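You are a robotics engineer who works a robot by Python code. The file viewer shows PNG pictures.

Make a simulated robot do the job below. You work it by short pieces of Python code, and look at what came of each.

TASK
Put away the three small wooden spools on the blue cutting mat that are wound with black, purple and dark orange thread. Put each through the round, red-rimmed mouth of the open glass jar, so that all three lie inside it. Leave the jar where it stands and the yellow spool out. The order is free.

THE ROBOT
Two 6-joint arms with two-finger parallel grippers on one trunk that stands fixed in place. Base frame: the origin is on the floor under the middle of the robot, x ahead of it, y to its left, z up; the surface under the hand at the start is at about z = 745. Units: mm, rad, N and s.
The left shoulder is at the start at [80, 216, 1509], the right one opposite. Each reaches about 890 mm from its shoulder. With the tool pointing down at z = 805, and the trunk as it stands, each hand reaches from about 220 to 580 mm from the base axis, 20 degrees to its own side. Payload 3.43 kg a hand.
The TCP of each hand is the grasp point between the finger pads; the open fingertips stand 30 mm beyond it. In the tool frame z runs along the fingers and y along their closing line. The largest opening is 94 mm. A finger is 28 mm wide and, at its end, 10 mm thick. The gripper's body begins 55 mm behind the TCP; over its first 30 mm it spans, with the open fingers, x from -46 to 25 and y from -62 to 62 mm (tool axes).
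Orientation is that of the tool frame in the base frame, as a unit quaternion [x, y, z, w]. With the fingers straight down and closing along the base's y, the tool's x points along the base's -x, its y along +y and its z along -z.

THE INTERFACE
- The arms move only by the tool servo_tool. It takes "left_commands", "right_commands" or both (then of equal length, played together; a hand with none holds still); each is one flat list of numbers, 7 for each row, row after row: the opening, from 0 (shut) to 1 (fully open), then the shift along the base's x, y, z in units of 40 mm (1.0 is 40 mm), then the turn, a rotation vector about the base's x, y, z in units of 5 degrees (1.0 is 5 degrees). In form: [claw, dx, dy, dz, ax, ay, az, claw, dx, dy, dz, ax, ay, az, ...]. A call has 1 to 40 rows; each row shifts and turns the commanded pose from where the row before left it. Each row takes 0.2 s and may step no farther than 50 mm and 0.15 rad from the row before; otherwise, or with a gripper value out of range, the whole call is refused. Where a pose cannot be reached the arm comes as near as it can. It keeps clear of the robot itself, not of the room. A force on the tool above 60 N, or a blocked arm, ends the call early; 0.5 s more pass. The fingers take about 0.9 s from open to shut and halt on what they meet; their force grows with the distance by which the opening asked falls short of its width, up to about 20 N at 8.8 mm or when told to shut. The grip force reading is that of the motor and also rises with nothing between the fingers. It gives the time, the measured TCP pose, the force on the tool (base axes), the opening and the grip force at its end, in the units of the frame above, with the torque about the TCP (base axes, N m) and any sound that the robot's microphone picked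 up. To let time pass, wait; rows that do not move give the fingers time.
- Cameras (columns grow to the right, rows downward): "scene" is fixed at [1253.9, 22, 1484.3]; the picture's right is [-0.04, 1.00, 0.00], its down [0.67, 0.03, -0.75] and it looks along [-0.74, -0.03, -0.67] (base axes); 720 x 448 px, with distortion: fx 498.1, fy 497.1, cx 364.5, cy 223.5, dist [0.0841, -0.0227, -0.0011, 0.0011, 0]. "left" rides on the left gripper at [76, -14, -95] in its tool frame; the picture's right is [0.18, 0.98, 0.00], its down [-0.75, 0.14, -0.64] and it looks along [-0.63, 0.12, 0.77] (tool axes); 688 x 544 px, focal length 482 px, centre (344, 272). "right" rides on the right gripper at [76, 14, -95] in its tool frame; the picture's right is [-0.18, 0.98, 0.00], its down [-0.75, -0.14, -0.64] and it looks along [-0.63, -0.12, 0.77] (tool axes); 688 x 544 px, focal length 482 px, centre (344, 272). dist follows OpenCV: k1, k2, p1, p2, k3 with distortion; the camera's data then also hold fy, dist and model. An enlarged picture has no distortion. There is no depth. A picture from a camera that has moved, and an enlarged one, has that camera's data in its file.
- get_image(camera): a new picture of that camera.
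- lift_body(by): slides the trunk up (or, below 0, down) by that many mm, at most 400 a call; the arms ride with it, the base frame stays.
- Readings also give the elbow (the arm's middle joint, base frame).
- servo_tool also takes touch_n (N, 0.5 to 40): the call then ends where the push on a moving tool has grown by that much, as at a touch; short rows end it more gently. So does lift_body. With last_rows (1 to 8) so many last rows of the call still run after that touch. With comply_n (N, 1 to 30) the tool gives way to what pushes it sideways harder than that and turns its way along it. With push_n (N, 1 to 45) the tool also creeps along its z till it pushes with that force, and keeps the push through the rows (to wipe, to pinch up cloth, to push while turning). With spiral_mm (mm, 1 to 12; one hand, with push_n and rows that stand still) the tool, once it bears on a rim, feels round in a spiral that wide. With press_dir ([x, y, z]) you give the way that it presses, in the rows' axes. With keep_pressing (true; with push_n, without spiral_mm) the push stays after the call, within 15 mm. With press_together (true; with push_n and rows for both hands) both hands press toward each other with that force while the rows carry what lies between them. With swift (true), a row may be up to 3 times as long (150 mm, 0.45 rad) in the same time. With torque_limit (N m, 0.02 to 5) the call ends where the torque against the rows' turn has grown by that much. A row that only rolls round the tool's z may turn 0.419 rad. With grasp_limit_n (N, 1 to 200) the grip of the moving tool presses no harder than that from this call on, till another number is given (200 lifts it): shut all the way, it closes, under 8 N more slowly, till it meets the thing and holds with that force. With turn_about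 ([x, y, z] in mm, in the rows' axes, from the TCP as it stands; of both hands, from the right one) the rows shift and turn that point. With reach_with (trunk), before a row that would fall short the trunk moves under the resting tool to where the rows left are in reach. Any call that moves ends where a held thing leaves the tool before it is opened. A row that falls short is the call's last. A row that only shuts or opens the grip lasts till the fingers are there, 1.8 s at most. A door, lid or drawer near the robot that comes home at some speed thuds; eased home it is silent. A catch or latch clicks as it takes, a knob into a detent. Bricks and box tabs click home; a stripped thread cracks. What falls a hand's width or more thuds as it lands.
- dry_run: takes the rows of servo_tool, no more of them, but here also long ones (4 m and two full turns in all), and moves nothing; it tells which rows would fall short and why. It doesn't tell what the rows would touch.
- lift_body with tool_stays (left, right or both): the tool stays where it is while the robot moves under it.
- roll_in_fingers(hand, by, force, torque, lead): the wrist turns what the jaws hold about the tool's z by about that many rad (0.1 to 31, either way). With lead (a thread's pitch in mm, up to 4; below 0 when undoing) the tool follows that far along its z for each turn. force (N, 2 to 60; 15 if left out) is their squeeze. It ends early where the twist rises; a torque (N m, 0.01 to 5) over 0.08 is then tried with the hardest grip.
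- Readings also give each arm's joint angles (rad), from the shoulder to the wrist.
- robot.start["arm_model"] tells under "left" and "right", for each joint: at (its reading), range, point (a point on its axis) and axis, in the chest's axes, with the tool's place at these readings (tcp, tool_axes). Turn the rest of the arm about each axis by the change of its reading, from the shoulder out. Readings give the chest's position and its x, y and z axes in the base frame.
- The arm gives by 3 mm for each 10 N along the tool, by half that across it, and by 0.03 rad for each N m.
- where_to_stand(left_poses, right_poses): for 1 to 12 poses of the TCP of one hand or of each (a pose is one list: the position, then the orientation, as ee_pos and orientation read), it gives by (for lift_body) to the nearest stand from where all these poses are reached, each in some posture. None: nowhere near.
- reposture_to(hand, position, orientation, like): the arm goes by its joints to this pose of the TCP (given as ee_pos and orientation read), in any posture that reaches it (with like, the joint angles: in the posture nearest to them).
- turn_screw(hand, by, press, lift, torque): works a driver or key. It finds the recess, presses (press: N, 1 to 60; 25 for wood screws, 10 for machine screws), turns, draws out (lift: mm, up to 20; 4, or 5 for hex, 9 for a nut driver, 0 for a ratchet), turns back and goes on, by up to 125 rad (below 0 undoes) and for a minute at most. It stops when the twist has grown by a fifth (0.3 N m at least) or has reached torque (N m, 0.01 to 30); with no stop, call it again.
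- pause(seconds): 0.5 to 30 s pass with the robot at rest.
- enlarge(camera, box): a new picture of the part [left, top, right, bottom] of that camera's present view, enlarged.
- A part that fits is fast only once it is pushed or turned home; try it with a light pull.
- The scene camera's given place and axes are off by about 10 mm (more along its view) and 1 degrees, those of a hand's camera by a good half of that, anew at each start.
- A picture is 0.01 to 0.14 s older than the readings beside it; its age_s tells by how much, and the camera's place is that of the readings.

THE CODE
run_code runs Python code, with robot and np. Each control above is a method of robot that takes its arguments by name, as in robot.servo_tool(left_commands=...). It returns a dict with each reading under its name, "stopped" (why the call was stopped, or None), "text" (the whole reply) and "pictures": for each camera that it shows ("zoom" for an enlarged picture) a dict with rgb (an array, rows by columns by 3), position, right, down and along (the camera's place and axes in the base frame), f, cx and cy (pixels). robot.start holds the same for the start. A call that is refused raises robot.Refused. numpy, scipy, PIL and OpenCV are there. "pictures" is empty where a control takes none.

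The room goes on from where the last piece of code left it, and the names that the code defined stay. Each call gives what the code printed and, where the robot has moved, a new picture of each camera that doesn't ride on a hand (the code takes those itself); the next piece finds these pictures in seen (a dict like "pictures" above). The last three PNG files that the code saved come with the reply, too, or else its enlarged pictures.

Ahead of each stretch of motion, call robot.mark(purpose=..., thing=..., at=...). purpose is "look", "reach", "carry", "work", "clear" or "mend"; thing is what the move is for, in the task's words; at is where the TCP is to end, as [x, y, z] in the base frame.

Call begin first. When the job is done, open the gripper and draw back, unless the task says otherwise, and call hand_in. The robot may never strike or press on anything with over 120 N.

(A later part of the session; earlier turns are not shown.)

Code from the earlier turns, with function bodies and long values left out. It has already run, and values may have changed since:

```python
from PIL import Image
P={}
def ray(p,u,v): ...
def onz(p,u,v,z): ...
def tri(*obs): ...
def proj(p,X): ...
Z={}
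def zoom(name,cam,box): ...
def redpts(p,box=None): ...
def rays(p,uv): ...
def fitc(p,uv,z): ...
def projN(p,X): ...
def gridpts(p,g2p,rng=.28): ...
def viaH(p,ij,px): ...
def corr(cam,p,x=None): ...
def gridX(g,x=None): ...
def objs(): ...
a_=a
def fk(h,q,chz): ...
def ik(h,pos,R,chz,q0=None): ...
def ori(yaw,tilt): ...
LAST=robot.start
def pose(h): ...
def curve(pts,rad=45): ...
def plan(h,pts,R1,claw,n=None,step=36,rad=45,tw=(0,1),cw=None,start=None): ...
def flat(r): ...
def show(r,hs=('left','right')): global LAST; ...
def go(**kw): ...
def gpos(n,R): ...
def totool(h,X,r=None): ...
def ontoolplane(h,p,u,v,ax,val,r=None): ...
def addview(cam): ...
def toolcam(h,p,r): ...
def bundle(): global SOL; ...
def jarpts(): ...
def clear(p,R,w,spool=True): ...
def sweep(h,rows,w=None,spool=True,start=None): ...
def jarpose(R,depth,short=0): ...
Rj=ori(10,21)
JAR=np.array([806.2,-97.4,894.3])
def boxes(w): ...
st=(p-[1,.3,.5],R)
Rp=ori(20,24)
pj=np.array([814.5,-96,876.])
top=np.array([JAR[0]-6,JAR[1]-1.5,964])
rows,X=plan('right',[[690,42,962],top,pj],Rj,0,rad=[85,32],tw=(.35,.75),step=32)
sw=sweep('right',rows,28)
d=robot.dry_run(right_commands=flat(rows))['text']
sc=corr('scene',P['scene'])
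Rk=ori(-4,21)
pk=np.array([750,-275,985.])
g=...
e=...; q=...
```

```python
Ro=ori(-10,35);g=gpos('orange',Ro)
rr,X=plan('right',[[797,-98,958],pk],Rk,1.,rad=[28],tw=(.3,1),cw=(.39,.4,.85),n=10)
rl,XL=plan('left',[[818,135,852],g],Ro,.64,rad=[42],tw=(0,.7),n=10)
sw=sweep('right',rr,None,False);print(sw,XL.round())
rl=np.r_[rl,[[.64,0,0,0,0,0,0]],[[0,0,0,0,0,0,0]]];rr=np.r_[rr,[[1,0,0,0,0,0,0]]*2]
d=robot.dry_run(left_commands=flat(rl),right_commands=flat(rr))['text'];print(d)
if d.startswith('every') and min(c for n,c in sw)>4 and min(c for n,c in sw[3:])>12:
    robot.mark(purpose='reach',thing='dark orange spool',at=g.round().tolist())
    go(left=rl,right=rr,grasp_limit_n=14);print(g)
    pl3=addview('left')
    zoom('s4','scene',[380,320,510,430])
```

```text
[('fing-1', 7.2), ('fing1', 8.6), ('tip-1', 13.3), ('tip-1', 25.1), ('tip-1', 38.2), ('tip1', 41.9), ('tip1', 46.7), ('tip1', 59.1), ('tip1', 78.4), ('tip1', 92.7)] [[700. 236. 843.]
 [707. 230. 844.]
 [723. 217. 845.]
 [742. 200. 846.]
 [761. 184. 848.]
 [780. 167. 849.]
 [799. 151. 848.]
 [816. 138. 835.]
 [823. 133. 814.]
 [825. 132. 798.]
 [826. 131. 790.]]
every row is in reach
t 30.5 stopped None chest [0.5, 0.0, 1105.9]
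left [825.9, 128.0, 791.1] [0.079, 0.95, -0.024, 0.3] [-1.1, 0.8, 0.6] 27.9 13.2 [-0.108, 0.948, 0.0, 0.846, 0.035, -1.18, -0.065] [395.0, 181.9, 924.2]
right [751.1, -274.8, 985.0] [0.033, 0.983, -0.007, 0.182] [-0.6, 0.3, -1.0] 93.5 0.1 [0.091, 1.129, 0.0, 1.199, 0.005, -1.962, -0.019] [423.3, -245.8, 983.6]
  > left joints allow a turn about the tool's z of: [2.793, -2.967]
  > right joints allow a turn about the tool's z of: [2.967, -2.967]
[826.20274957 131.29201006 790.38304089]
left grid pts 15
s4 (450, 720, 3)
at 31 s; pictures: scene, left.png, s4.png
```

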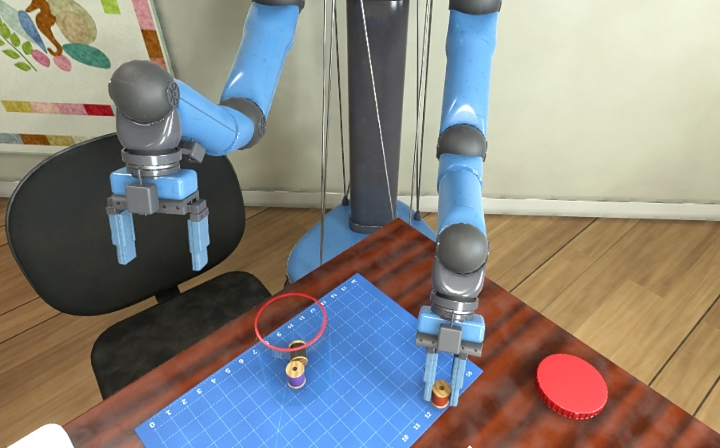

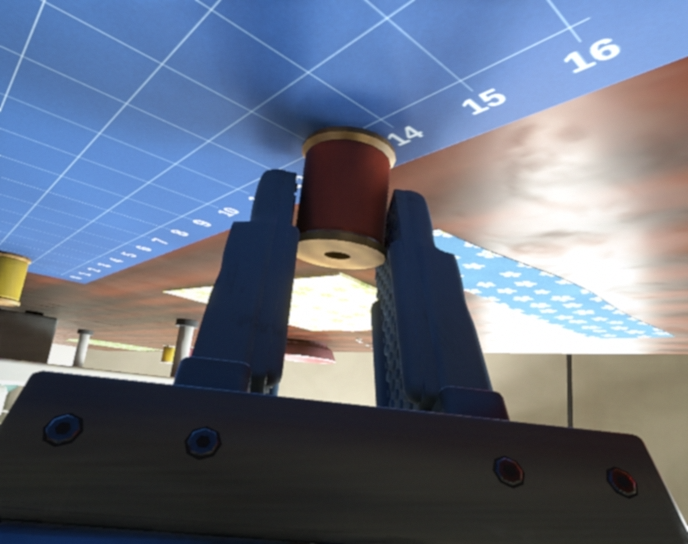

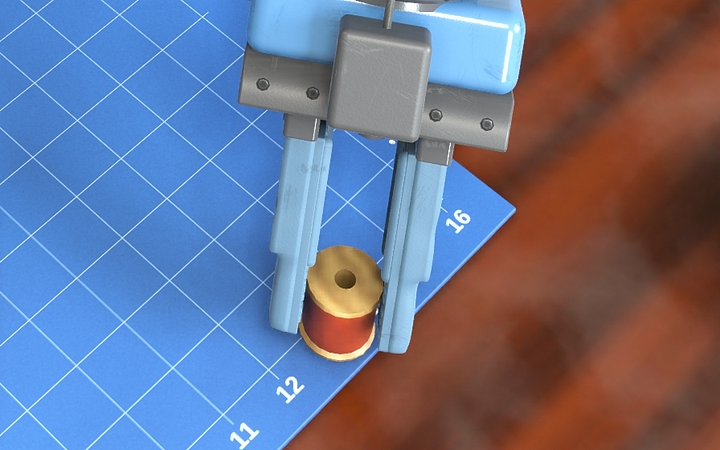

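```python
print('purple at',onz(corr('scene',seen['scene']),294.5,368.5,785).round())
RjL=ori(-23,35);pjL=jarpose(RjL,6.5,4);top=np.array([JAR[0]-14,JAR[1]+2,963]);print(pjL)
rows,X=plan('left',[[820,118,961],top,pjL],RjL,0,rad=[100,32],tw=(.3,.75),step=32)
sw=sweep('left',rows,28);print(X.round(),sw);d=robot.dry_run(left_commands=flat(rows))['text'];print(d)
if d.startswith('every') and min(c for n,c in sw)>4 and min(c for n,c in sw[:-3])>14:
    robot.mark(purpose='carry',thing='dark orange spool',at=pjL.round().tolist())
    r=go(left=rows);c=clear(*pose('left'),37);print(c)
    if r['stopped'] is None and np.linalg.norm(r['left_wrist_force'])<2.5 and c[1]>3 and np.linalg.norm(pose('left')[0]-pjL)<6:
        robot.mark(purpose='clear',thing='dark orange spool',at=pjL.round().tolist())
        go(left=[[.39,0,0,0,0,0,0]])
    Image.fromarray(robot.get_image(camera='left')['pictures']['left']['rgb']).save('left.png')
    zoom('s4','scene',[225,270,365,420])
```

```text
purple at [817. -99. 785.]
[806.70751943 -97.61542922 887.8       ]
[[826. 128. 791.]
 [825. 127. 804.]
 [825. 126. 829.]
 [823. 124. 861.]
 [822. 119. 892.]
 [820. 107. 921.]
 [816.  85. 944.]
 [812.  57. 957.]
 [808.  26. 962.]
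 [804.  -6. 962.]
 [800. -37. 962.]
 [796. -69. 963.]
 [796. -94. 946.]
 [801. -97. 917.]
 [805. -97. 898.]
 [807. -98. 888.]] [('body', 105.7), ('body', 104.9), ('body', 105.6), ('body', 109.7), ('body', 111.7), ('tip-1', 108.1), ('tip-1', 83.9), ('tip-1', 58.9), ('spool', 33.6), ('spool', 25.4), ('spool', 25.5), ('spool', 26.2), ('tip-1', 15.1), ('tip-1', 12.6), ('body', 8.2)]
every row is in reach
t 34.5 stopped None chest [0.7, -0.1, 1105.9]
left [808.6, -96.4, 887.8] [0.193, 0.934, -0.06, 0.295] [-0.1, -0.3, -0.4] 27.9 13.1 [-0.405, 1.248, 0.0, 0.536, -0.002, -1.171, -0.002] [407.9, 74.2, 1027.8]
  > left joints allow a turn about the tool's z of: [2.967, -2.967]
('fing1', 6.2)
t 35.7 stopped None chest [0.7, -0.2, 1105.9]
left [808.2, -96.6, 887.9] [0.193, 0.934, -0.06, 0.295] [1.0, -0.9, 1.4] 36.7 0.0 [-0.405, 1.248, 0.0, 0.538, -0.002, -1.175, -0.002] [407.3, 75.7, 1025.6]
  > left joints allow a turn about the tool's z of: [2.967, -2.967]
s4 (450, 720, 3)
at 36 s; pictures: scene, left.png, s4.png
```

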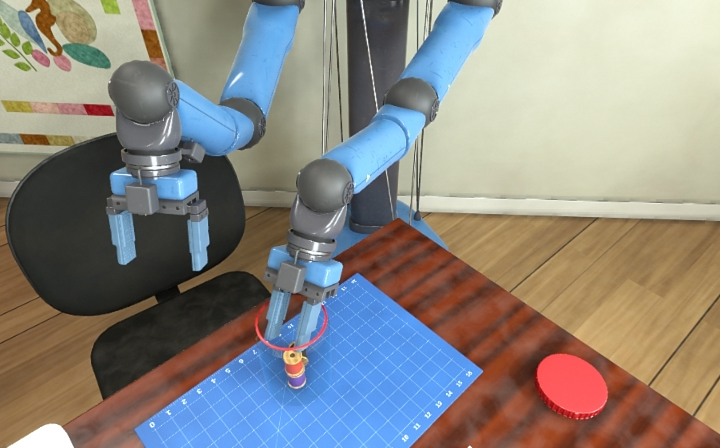

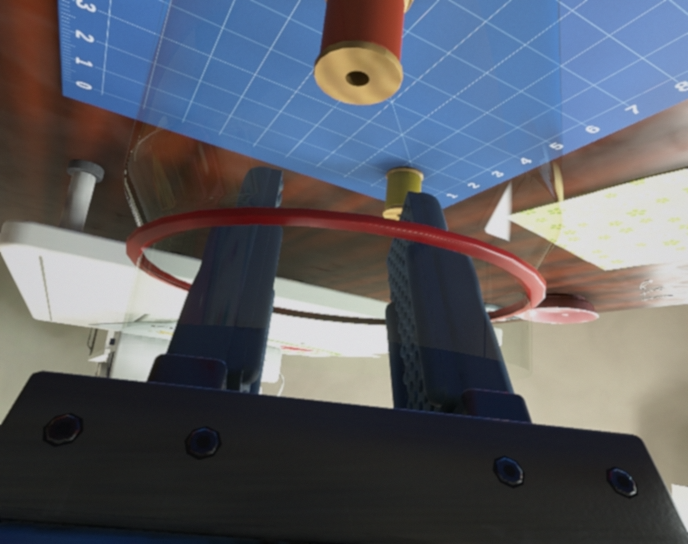

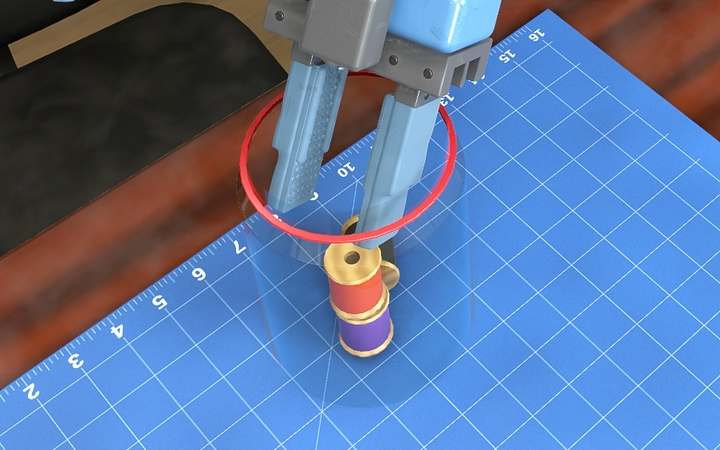

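```python
print(LAST['left_ft_torque'],fitc(corr('scene',Z['s4']),redpts(Z['s4'],[230,60,460,246]),892))
p,R=pose('left');pe=np.array([720,60,990.])
rows,X=plan('left',[p+[-24,10,70],pe],ori(-14,35),1.,rad=[30],tw=(.35,1),cw=(.39,.4,.8),n=9)
sw=sweep('left',rows,None,False);print(sw);d=robot.dry_run(left_commands=flat(rows))['text'];print(d)
if d.startswith('every') and min(c for n,c in sw)>4 and min(c for n,c in sw[3:])>14:
    robot.mark(purpose='clear',thing='glass jar',at=pe.tolist())
    go(left=rows)
    zoom('s4','scene',[245,270,365,410]);print(fitc(corr('scene',Z['s4']),redpts(Z['s4'],[190,60,440,262]),892),fitc(corr('scene',Z['s1']),a_,892))
    for c in('left','right'):Image.fromarray(robot.get_image(camera=c)['pictures'][c]['rgb']).save(c+'.png')
```

```text
[0.03, 0.06, -0.04] (array([805.3, -96.5,  49.3]), np.float64(0.99))
[('fing1', 7.0), ('fing1', 9.2), ('tip1', 16.9), ('tip1', 30.6), ('tip-1', 41.4), ('tip-1', 50.6), ('tip-1', 66.9), ('tip-1', 85.6), ('tip-1', 98.5)]
every row is in reach
t 37.8 stopped None chest [0.7, 0.1, 1105.8]
left [719.0, 61.2, 991.3] [0.117, 0.946, -0.037, 0.301] [0.3, 0.0, -0.2] 94.2 0.1 [-0.237, 0.955, 0.0, 1.541, 0.005, -1.878, -0.005] [385.9, 142.3, 928.2]
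  > left joints allow a turn about the tool's z of: [2.967, -2.967]
s4 (450, 720, 3)
(array([806.3, -96.4,  49.3]), np.float64(0.94)) (array([805.6, -97.2,  49.3]), np.float64(0.96))
at 38 s; pictures: scene, s4.png, left.png, right.png
```

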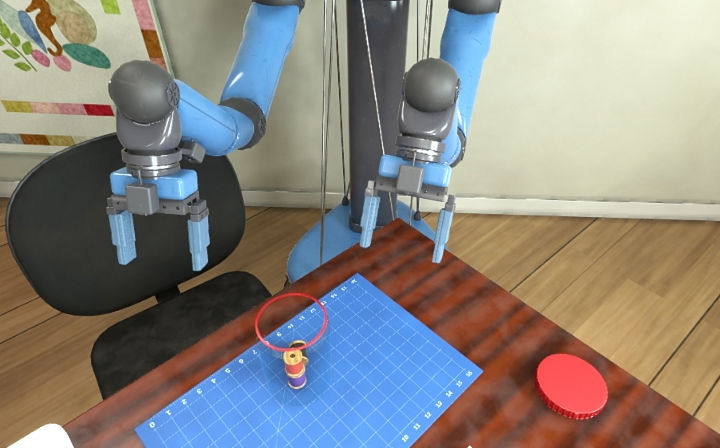

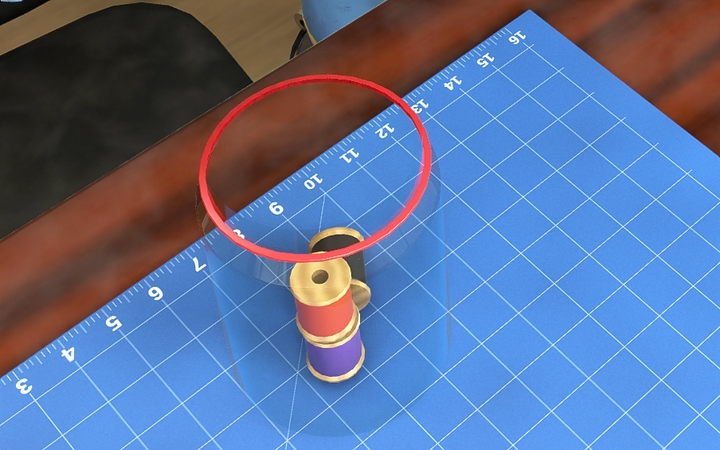

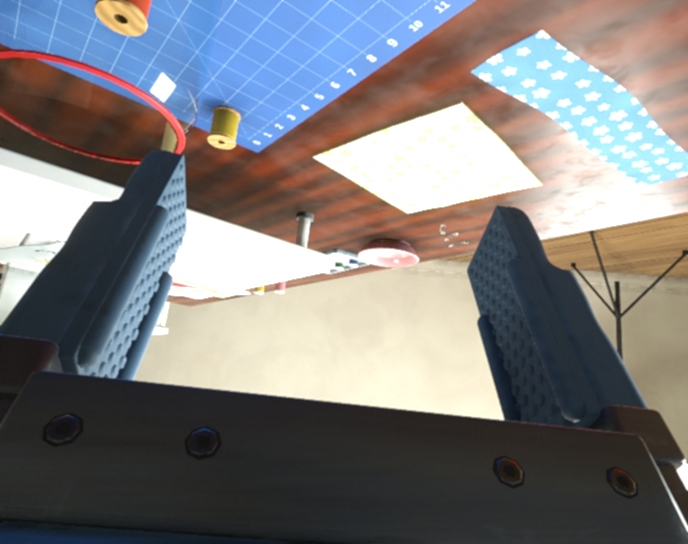

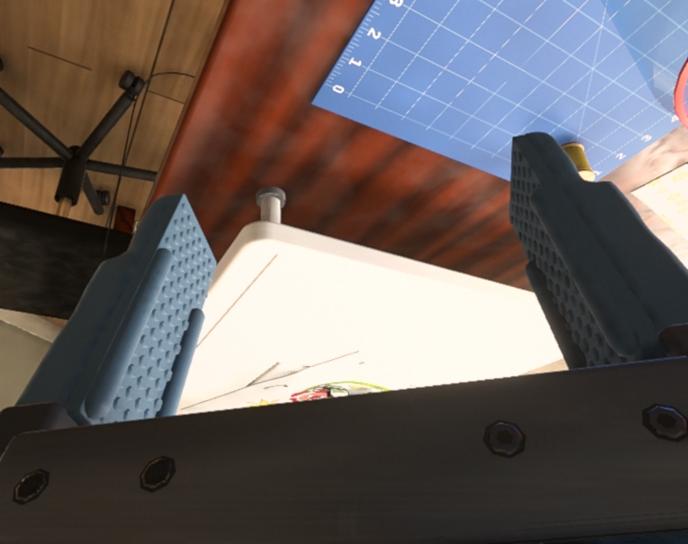

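Request:
hand_in()

```text
Handed in.
```

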